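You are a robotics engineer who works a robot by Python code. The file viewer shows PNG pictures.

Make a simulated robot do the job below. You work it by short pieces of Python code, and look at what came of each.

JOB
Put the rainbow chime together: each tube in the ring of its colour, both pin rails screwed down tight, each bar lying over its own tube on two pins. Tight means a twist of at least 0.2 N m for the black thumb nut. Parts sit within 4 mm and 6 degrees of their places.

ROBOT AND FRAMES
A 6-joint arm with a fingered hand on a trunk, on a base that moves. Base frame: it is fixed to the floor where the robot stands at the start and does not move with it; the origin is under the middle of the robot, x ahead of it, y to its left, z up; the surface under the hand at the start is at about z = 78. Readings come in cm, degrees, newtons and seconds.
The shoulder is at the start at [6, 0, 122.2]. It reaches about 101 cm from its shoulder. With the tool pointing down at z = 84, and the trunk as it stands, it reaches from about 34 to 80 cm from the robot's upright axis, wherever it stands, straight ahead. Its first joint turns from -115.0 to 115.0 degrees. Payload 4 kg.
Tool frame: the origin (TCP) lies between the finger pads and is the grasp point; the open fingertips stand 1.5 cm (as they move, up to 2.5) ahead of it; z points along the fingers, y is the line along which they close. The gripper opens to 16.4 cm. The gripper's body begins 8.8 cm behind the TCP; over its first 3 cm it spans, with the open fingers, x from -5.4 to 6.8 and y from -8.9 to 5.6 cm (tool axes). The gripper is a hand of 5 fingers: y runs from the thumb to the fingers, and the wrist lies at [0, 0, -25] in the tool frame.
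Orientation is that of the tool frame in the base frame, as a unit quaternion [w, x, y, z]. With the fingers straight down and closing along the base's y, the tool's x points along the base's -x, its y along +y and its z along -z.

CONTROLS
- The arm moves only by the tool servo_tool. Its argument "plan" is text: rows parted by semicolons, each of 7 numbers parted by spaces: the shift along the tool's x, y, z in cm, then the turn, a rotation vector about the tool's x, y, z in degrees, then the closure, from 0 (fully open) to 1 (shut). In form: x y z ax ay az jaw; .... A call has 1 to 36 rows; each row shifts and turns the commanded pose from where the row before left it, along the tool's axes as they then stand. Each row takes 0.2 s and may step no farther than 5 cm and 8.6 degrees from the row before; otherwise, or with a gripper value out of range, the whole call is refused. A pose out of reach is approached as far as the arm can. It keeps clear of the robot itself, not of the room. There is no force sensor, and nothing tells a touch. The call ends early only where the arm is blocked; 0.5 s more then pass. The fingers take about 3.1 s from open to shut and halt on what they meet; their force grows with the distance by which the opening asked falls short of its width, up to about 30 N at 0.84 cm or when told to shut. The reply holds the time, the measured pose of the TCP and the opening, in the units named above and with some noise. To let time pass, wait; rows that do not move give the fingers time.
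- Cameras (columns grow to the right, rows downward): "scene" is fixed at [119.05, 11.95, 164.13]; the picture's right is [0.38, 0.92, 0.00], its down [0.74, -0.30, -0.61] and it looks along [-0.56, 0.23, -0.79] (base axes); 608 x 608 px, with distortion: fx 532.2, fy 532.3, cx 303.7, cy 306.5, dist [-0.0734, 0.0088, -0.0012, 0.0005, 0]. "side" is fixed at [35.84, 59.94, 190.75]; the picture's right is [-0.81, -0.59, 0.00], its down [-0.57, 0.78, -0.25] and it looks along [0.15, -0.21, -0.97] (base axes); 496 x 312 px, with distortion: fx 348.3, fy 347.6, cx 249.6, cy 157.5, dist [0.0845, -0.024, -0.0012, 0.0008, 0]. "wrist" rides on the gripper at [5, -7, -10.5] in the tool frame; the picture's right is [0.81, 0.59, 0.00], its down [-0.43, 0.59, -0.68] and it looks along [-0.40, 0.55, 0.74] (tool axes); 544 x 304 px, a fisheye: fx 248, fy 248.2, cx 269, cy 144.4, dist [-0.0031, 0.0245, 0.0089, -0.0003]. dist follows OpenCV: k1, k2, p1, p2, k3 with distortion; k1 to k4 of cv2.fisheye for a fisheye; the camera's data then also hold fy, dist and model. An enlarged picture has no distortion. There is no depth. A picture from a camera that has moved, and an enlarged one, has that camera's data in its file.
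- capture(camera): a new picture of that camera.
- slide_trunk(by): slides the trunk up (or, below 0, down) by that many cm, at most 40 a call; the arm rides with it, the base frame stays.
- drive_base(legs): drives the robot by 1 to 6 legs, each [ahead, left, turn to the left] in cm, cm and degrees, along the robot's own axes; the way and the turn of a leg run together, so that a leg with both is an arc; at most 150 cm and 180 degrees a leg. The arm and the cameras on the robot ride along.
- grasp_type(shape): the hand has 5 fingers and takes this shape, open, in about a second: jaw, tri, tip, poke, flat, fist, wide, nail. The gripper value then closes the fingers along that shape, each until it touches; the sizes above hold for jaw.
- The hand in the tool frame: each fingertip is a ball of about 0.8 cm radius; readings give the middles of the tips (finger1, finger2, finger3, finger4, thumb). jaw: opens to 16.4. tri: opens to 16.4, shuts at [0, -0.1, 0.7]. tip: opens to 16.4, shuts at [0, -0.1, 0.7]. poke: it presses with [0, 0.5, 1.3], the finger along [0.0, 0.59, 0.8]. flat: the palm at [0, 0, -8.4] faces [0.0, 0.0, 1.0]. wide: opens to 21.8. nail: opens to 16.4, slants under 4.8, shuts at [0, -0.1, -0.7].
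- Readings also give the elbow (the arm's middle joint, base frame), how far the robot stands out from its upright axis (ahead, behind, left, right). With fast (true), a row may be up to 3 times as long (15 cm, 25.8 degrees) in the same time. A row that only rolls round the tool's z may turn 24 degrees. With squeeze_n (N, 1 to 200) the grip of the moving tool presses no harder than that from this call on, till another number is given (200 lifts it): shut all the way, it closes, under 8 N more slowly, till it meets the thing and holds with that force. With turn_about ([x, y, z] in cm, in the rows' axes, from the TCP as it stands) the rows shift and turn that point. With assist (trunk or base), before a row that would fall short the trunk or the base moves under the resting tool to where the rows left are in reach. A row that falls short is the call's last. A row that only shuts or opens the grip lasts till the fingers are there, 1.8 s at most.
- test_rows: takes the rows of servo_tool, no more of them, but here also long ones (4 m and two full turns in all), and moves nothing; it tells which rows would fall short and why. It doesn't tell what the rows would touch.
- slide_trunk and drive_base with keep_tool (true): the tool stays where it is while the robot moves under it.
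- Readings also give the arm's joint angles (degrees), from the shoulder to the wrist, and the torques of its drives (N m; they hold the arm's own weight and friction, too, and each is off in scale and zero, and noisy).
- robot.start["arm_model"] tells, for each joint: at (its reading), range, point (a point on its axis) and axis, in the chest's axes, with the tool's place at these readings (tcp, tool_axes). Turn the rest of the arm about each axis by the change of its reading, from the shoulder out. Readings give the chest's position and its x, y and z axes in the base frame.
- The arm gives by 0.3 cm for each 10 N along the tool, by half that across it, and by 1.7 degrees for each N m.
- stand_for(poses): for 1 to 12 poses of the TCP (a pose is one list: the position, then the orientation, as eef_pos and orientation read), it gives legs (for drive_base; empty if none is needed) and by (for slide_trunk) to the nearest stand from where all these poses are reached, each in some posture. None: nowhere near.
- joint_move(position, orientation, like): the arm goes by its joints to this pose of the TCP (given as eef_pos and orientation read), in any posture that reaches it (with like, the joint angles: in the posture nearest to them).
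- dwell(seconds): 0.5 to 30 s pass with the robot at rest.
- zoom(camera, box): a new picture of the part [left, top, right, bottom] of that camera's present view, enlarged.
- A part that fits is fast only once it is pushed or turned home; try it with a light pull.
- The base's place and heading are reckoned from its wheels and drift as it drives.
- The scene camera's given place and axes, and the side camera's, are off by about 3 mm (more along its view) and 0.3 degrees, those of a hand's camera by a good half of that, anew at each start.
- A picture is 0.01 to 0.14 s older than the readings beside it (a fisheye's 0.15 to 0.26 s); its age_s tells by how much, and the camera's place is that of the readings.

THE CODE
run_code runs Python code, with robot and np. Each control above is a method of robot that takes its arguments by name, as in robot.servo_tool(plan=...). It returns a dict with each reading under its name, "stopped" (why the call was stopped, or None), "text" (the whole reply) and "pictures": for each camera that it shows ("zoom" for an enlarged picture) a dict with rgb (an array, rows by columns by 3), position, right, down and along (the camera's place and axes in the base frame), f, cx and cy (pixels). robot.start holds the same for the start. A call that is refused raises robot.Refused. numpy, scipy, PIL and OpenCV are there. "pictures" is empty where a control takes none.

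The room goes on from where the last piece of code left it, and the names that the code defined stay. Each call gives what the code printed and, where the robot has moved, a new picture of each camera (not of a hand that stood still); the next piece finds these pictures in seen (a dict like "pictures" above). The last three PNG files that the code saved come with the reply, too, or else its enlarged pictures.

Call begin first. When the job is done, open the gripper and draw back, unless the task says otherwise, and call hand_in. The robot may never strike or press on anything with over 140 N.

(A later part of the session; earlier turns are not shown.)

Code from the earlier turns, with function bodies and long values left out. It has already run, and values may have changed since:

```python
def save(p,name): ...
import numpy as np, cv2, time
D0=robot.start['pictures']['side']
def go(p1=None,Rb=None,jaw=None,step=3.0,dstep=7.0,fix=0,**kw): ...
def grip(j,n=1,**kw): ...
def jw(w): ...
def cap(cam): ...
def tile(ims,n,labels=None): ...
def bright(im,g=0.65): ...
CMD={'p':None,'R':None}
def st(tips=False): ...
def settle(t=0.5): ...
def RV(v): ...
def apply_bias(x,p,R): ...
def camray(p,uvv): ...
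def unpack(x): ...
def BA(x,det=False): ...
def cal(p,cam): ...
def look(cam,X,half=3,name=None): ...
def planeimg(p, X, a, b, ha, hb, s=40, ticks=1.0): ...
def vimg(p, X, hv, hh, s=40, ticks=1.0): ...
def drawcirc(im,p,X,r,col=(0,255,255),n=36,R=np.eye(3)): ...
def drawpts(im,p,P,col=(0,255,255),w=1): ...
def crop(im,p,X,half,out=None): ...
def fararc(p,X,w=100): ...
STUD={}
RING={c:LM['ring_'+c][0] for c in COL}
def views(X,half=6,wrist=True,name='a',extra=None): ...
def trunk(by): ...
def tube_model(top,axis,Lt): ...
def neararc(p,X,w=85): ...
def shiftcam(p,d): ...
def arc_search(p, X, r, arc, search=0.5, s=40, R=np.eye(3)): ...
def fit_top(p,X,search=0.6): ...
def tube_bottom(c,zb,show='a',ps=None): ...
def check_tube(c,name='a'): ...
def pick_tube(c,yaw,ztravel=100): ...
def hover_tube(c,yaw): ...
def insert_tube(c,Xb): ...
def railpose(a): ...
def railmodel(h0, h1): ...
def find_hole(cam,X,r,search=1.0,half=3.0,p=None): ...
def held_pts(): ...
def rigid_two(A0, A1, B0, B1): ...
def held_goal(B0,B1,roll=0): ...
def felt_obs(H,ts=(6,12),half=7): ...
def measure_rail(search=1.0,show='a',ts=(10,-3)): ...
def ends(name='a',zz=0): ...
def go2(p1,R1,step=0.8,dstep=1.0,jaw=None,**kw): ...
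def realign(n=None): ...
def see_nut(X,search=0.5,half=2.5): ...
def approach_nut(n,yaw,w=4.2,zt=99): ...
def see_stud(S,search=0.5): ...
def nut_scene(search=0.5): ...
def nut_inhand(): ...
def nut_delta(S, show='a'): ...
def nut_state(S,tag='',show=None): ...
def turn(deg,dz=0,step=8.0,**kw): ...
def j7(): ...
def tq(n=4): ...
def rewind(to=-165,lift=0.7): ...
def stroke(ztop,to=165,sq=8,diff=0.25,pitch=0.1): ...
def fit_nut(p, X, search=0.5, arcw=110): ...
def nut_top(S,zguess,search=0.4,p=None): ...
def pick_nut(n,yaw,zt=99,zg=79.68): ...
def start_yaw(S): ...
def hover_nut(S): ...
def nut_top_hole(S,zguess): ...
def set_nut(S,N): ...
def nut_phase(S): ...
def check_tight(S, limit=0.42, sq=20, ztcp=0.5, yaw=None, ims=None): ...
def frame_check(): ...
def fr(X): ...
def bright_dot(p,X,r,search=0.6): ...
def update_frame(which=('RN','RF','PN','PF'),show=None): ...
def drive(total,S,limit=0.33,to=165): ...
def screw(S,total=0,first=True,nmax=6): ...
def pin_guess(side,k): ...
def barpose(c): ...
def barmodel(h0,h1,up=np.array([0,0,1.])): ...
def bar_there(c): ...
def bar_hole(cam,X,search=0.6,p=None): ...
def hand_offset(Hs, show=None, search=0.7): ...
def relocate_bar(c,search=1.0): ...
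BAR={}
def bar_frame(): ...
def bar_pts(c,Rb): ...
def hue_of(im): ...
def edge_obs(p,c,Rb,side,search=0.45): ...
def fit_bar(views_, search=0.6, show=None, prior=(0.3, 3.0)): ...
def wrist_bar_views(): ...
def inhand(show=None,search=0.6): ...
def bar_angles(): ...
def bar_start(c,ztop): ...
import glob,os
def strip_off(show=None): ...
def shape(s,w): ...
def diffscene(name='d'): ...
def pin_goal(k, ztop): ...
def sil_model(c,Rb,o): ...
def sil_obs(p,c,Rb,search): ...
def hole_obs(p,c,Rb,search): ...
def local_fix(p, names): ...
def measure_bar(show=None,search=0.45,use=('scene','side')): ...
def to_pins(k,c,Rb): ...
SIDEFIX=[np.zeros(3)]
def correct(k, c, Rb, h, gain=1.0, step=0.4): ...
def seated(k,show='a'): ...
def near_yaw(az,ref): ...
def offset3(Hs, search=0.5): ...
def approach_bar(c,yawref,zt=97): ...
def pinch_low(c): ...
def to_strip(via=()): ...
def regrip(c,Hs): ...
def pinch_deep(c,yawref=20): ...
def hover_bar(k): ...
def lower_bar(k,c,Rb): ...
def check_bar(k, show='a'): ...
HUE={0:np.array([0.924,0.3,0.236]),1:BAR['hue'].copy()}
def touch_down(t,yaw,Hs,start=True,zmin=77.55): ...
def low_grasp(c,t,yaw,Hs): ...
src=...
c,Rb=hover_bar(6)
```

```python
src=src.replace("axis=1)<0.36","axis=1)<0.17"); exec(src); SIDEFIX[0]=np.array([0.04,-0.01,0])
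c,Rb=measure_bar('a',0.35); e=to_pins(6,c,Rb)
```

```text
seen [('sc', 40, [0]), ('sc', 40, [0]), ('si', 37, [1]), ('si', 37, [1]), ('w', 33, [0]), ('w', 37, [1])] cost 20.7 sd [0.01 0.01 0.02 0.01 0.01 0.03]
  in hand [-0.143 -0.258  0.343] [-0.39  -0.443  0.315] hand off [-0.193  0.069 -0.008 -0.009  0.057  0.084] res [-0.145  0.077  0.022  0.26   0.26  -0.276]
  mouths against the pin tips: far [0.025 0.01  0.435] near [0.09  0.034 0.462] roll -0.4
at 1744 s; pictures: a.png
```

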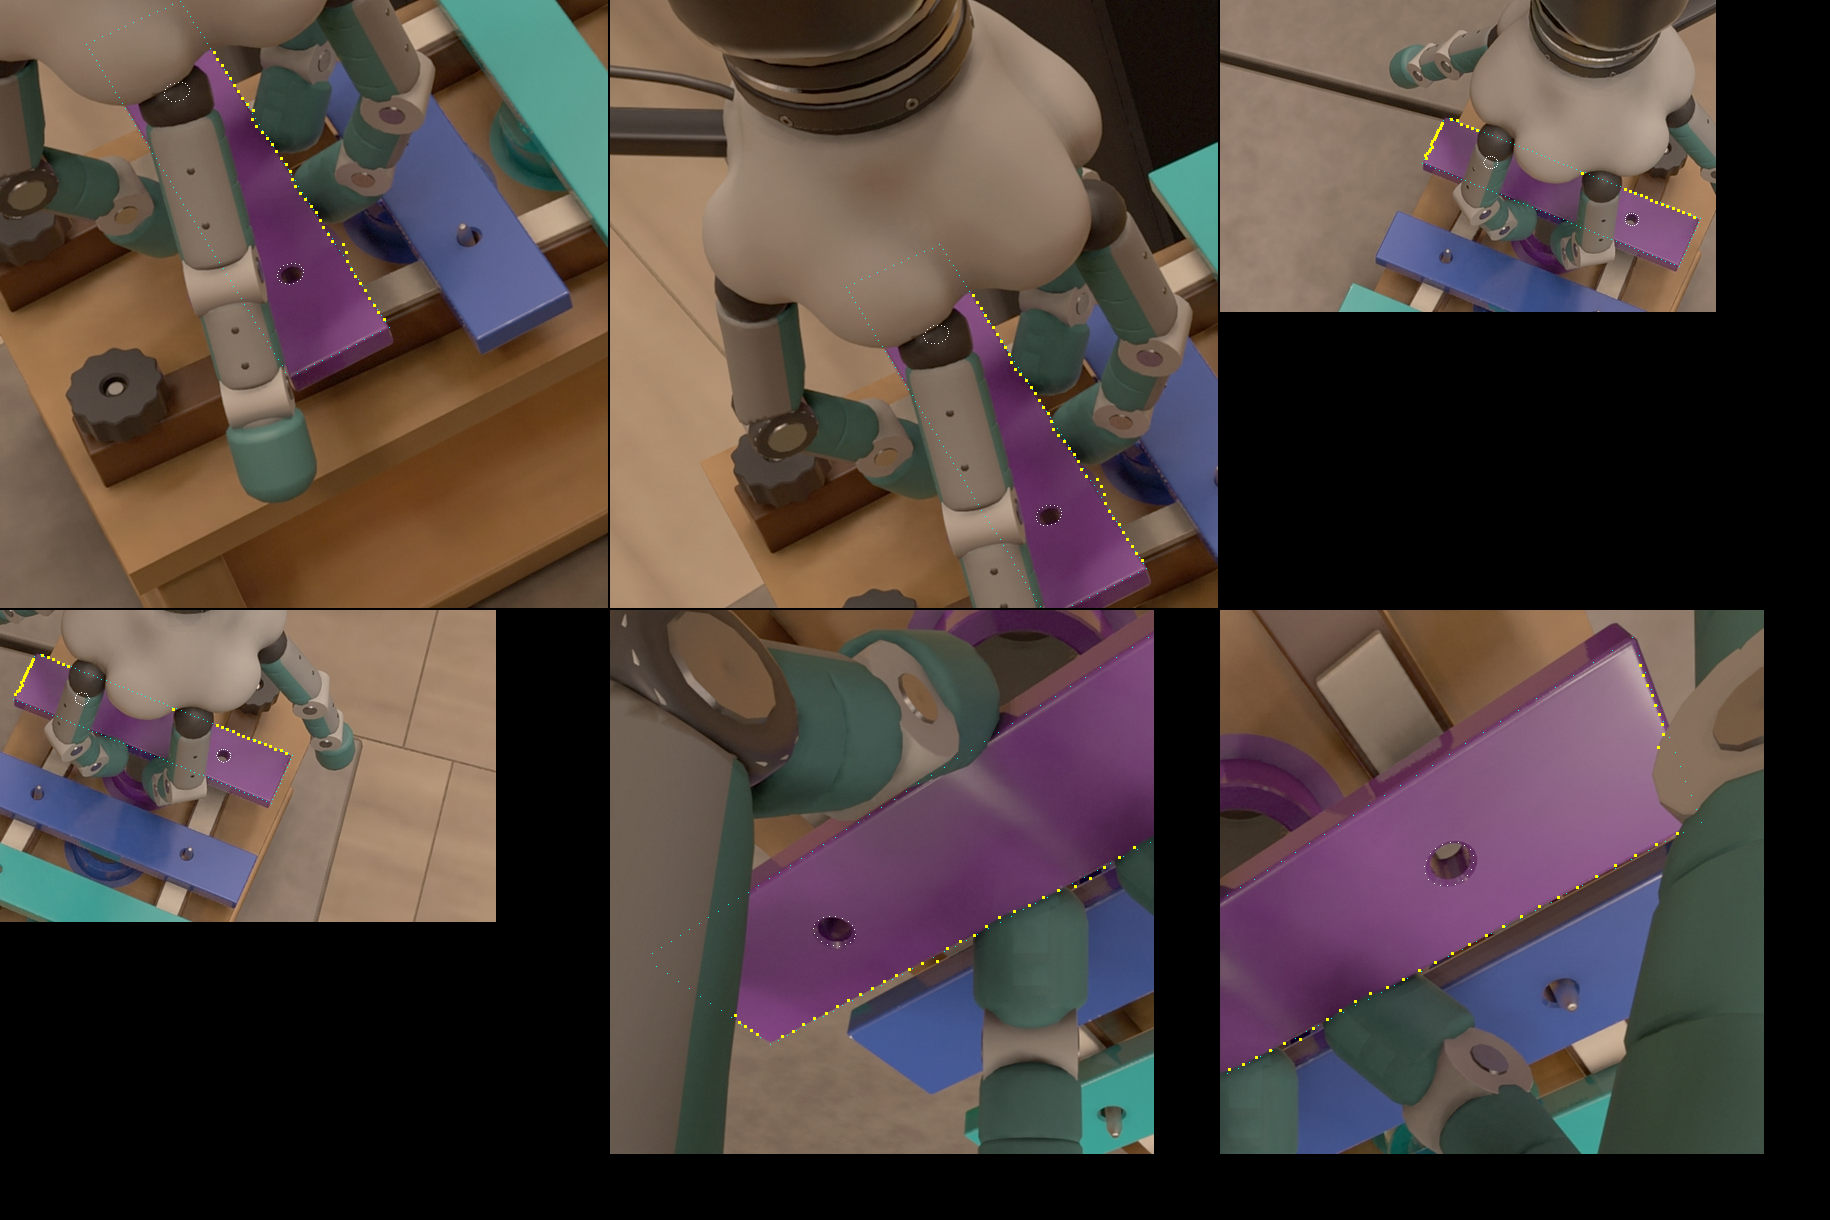

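```python
lower_bar(6,c,Rb); go([CMD['p'][0],CMD['p'][1],104]); go([48,-2,110],-40); grip(0.0,2); settle(2)
update_frame()
for k in range(7): check_bar(k,'a' if k==6 else None)
os.remove('b.png') if os.path.exists('b.png') else None
G=RING['green']+[0,0,2]
p=look('scene',G,26); q=look('side',G,40); save(tile([bright(p['rgb']),cv2.resize(bright(q['rgb']),None,fx=1.9,fy=1.9,interpolation=cv2.INTER_CUBIC)],2),'c.png')
```

```text
seen [('sc', 36, [0]), ('sc', 36, [0]), ('si', 36, [1]), ('si', 36, [1]), ('w', 32, [0]), ('w', 35, [1])] cost 28.7 sd [0.01 0.01 0.02 0.01 0.02 0.03]
  in hand [-0.123 -0.282  0.31 ] [0.637 1.362 0.561] hand off [-0.142  0.187 -0.124 -0.022  0.06   0.449] res [-0.003  0.2   -0.099  0.134  0.206  0.235]
  mouths against the pin tips: far [-0.02   0.073 -0.709] near [ 0.055  0.073 -0.456] roll 0.7
t 1747.8 cmd [57.313  8.69  92.469] yaw 12.05 res [-0.003  0.2   -0.099  0.134  0.206  0.235] w 2.95 q [39.9, 32.5, 0.0, 116.1, -0.3, 31.7, -121.8] cz 122.3
  tips [[8.83, -2.9, 0.51], [1.09, 1.67, 0.45], [-1.08, 1.7, 0.5], [-9.97, -3.34, -0.04], [-0.04, -2.06, 0.58]] tq [-0.45, -19.41, 0.6, -6.97, 0.24, -0.23, -0.04]
t 1749.2 cmd [57.303  8.646 92.172] yaw 12.05 res [ 0.067  0.214 -0.172  0.134  0.206  0.235] w 2.87 q [39.9, 33.0, 0.0, 116.1, -0.3, 31.3, -121.9] cz 122.3
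  tips [[8.83, -2.9, 0.51], [1.28, 1.71, 0.57], [-1.17, 1.57, 0.57], [-9.97, -3.34, -0.04], [-0.04, -2.06, 0.58]] tq [-0.28, -19.9, 0.63, -6.57, 0.25, -0.25, -0.11]
t 1751.2 cmd [57.303  8.646 92.172] yaw 12.05 res [ 0.087  0.224 -0.152  0.146  0.092  0.235] w 3.75 q [39.9, 33.0, 0.0, 116.1, -0.3, 31.3, -121.9] cz 122.3
  tips [[11.26, -3.71, -1.13], [1.61, 2.1, 0.57], [-1.59, 2.22, 0.71], [-11.18, -3.6, -0.83], [0.04, -2.71, 0.74]] tq [-0.28, -18.95, 0.57, -6.23, 0.17, -0.02, -0.08]
   RN [-0.002 -0.002]
   RF [0.004 0.016]
   PN [-0.008 -0.013]
   PF [0.005 0.003]
frame turned -0.59, middle moved [-0.122 -0.043  0.   ] misfit 0.014536762998311303
   red lies off its place by [ 0.003  0.088 -0.08 ] turned [-0.298 -0.075 -0.417] [62, 75, 69, 57]
   orange lies off its place by [ 0.013  0.073 -0.065] turned [-0.144 -0.112 -0.024] [60, 71, 66, 45]
   yellow lies off its place by [ 0.012 -0.038 -0.045] turned [-0.278 -0.114  0.572] [62, 75, 67, 57]
   green lies off its place by [-0.082 -0.05  -0.092] turned [0.01  0.158 0.201] [61, 72, 67, 56]
   teal lies off its place by [ 0.031 -0.076 -0.052] turned [ 0.01  -0.009 -0.056] [60, 69, 67, 59]
   blue lies off its place by [-0.014  0.074 -0.085] turned [-0.015 -0.039  0.215] [60, 66, 66, 66]
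   purple lies off its place by [ 0.015 -0.017 -0.094] turned [ 0.18  -0.187  0.309] [62, 63, 63, 63]
at 1761 s; pictures: scene, wrist, side, a.png, c.png
```

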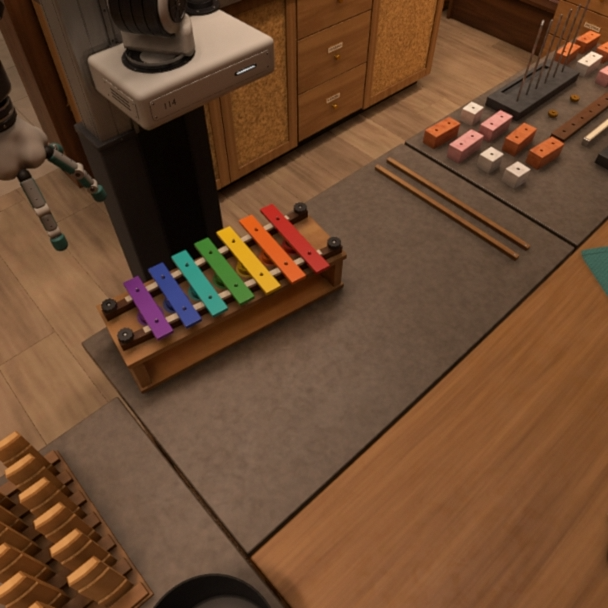

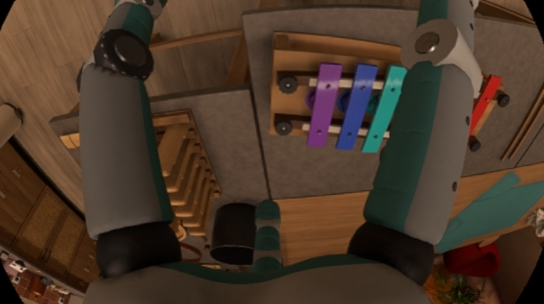

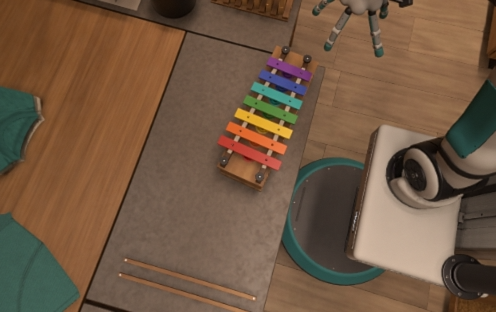

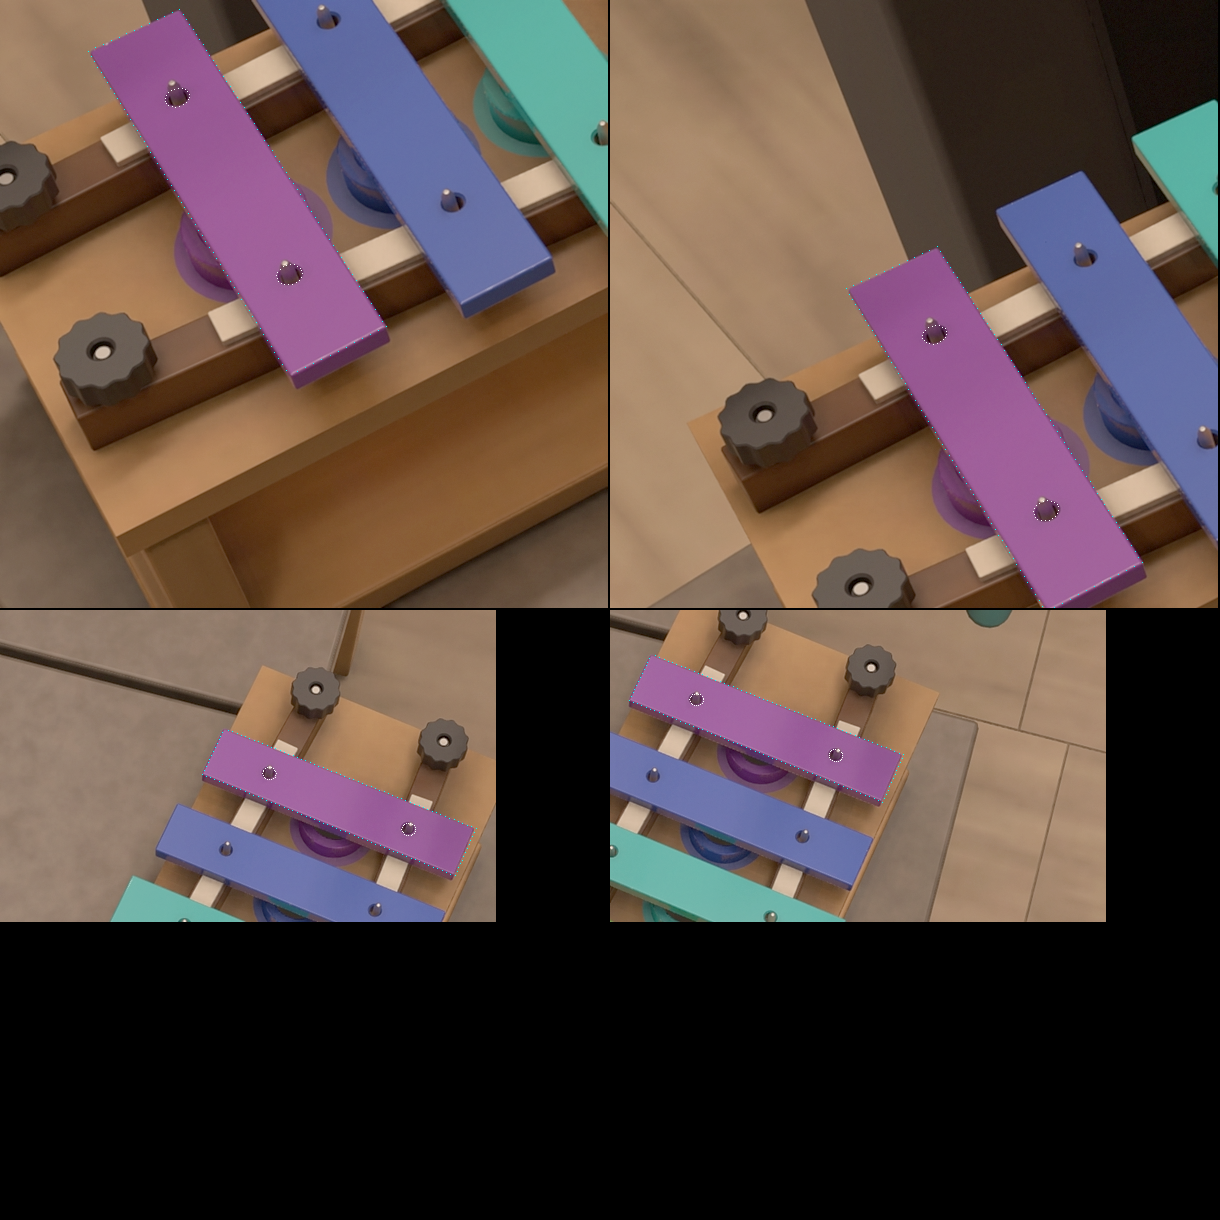

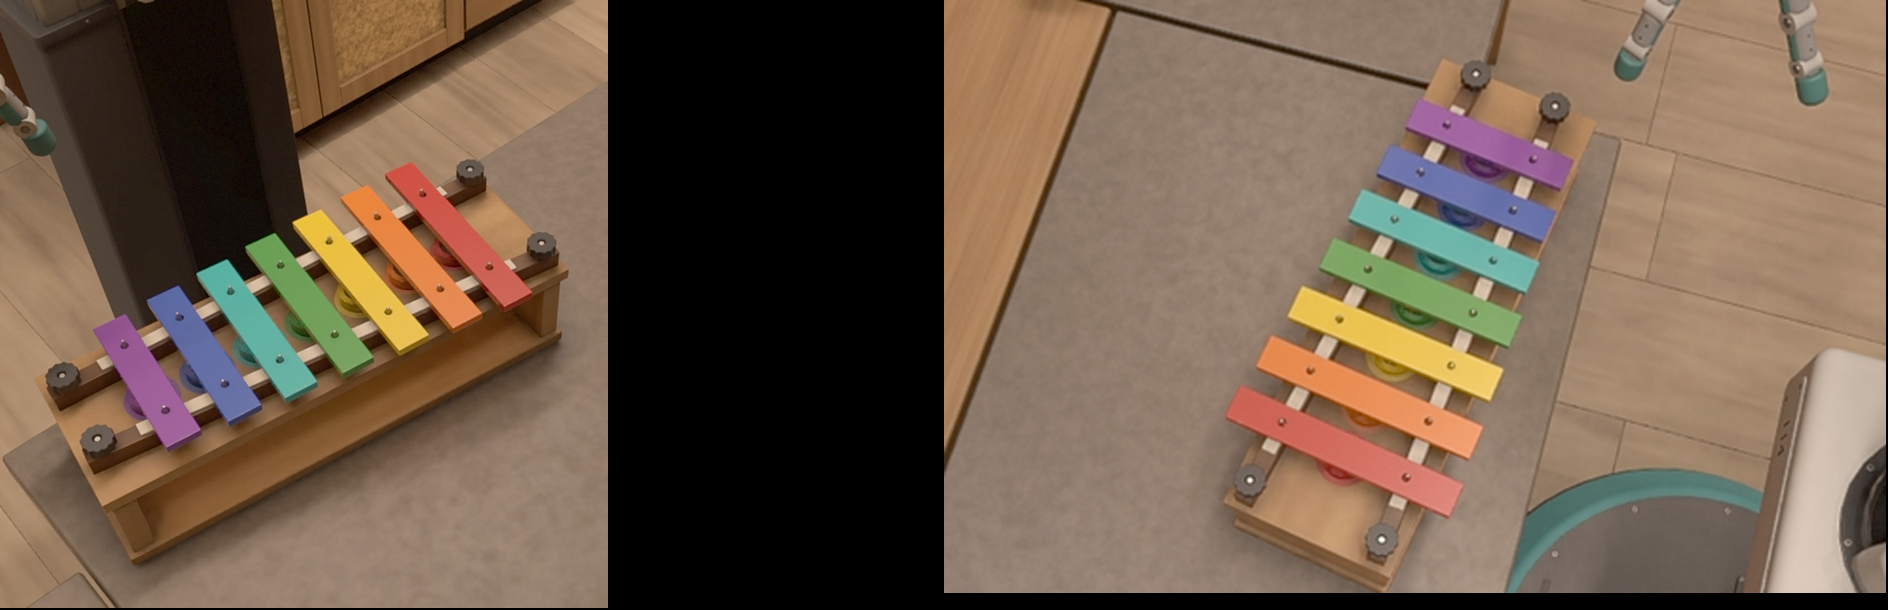

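```python
settle(10)
for n in STUD:
    z,lat,f=nut_top(STUD[n],STUD[n][2]+0.12); print(n,'nut top over the stud %.3f, side %.3f'%(z-STUD[n][2],lat),'fit %.2f'%f['inl'])
for k in (0,3,6): check_bar(k,None)
diffscene('d')
a=D0['rgb']; b=cap('side')['rgb']; save(tile([bright(a),bright(b)],2),'e.png'); st(True)
```

```text
RN nut top over the stud 0.132, side 0.013 fit 0.85
RF nut top over the stud 0.137, side 0.001 fit 0.86
PN nut top over the stud 0.109, side 0.012 fit 0.86
PF nut top over the stud 0.101, side 0.004 fit 0.85
   red lies off its place by [ 0.003  0.088 -0.081] turned [-0.278 -0.071 -0.419] [62, 75, 69, 56]
   green lies off its place by [-0.082 -0.05  -0.093] turned [0.021 0.161 0.204] [61, 72, 67, 56]
   purple lies off its place by [ 0.016 -0.016 -0.094] turned [ 0.199 -0.187  0.306] [62, 63, 63, 63]
t 1771.2 cmd [ 48.  -2. 110.] yaw -40.00 res [ 0.17   0.02  -0.01   0.157  0.431 -0.133] w 16.35 q [57.7, 8.9, 0.0, 118.7, -0.1, 52.6, -87.6] cz 122.43
  tips [[11.26, -3.71, -1.13], [5.32, 7.29, 0.68], [-5.31, 7.28, 0.67], [-11.2, -3.63, -1.0], [-0.01, -9.04, 0.73]] tq [-0.56, -13.61, 0.05, -8.81, 0.12, 0.0, -0.04]
at 1771 s; pictures: scene, wrist, side, d.png, e.png
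```

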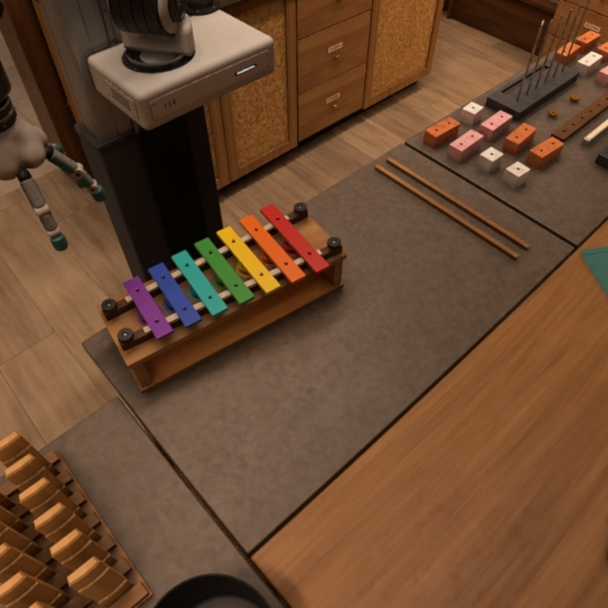

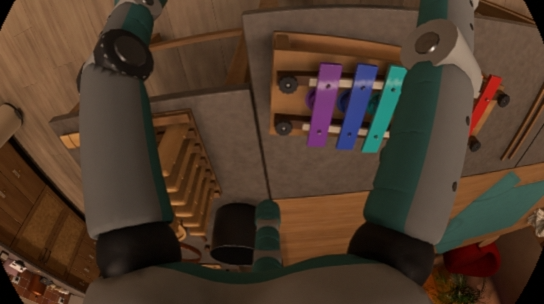

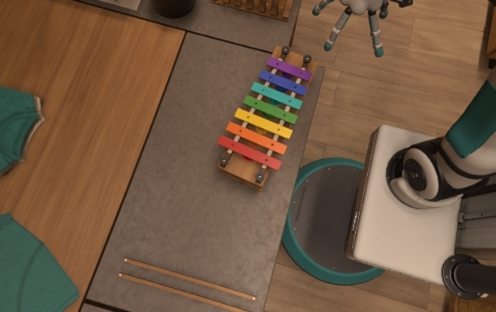

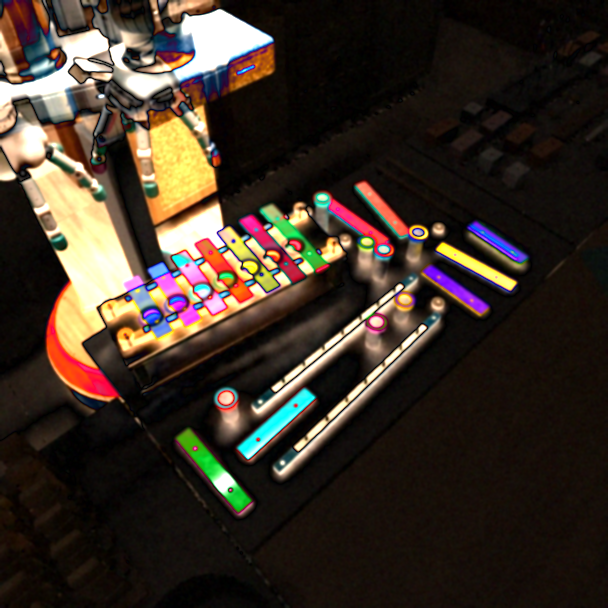

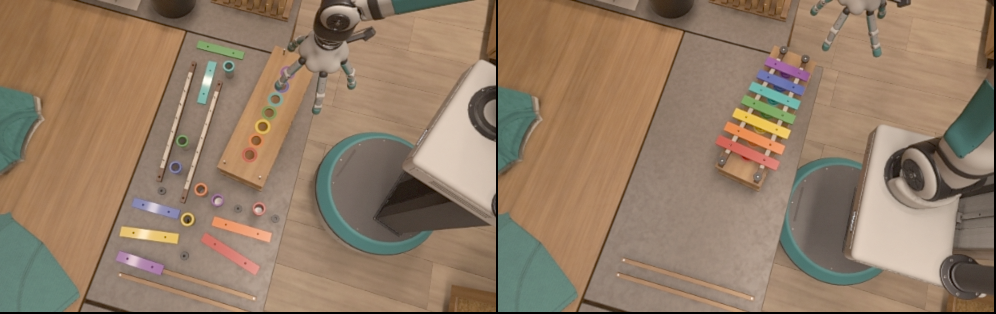

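Request:
hand_in()

```text
Handed in.
```

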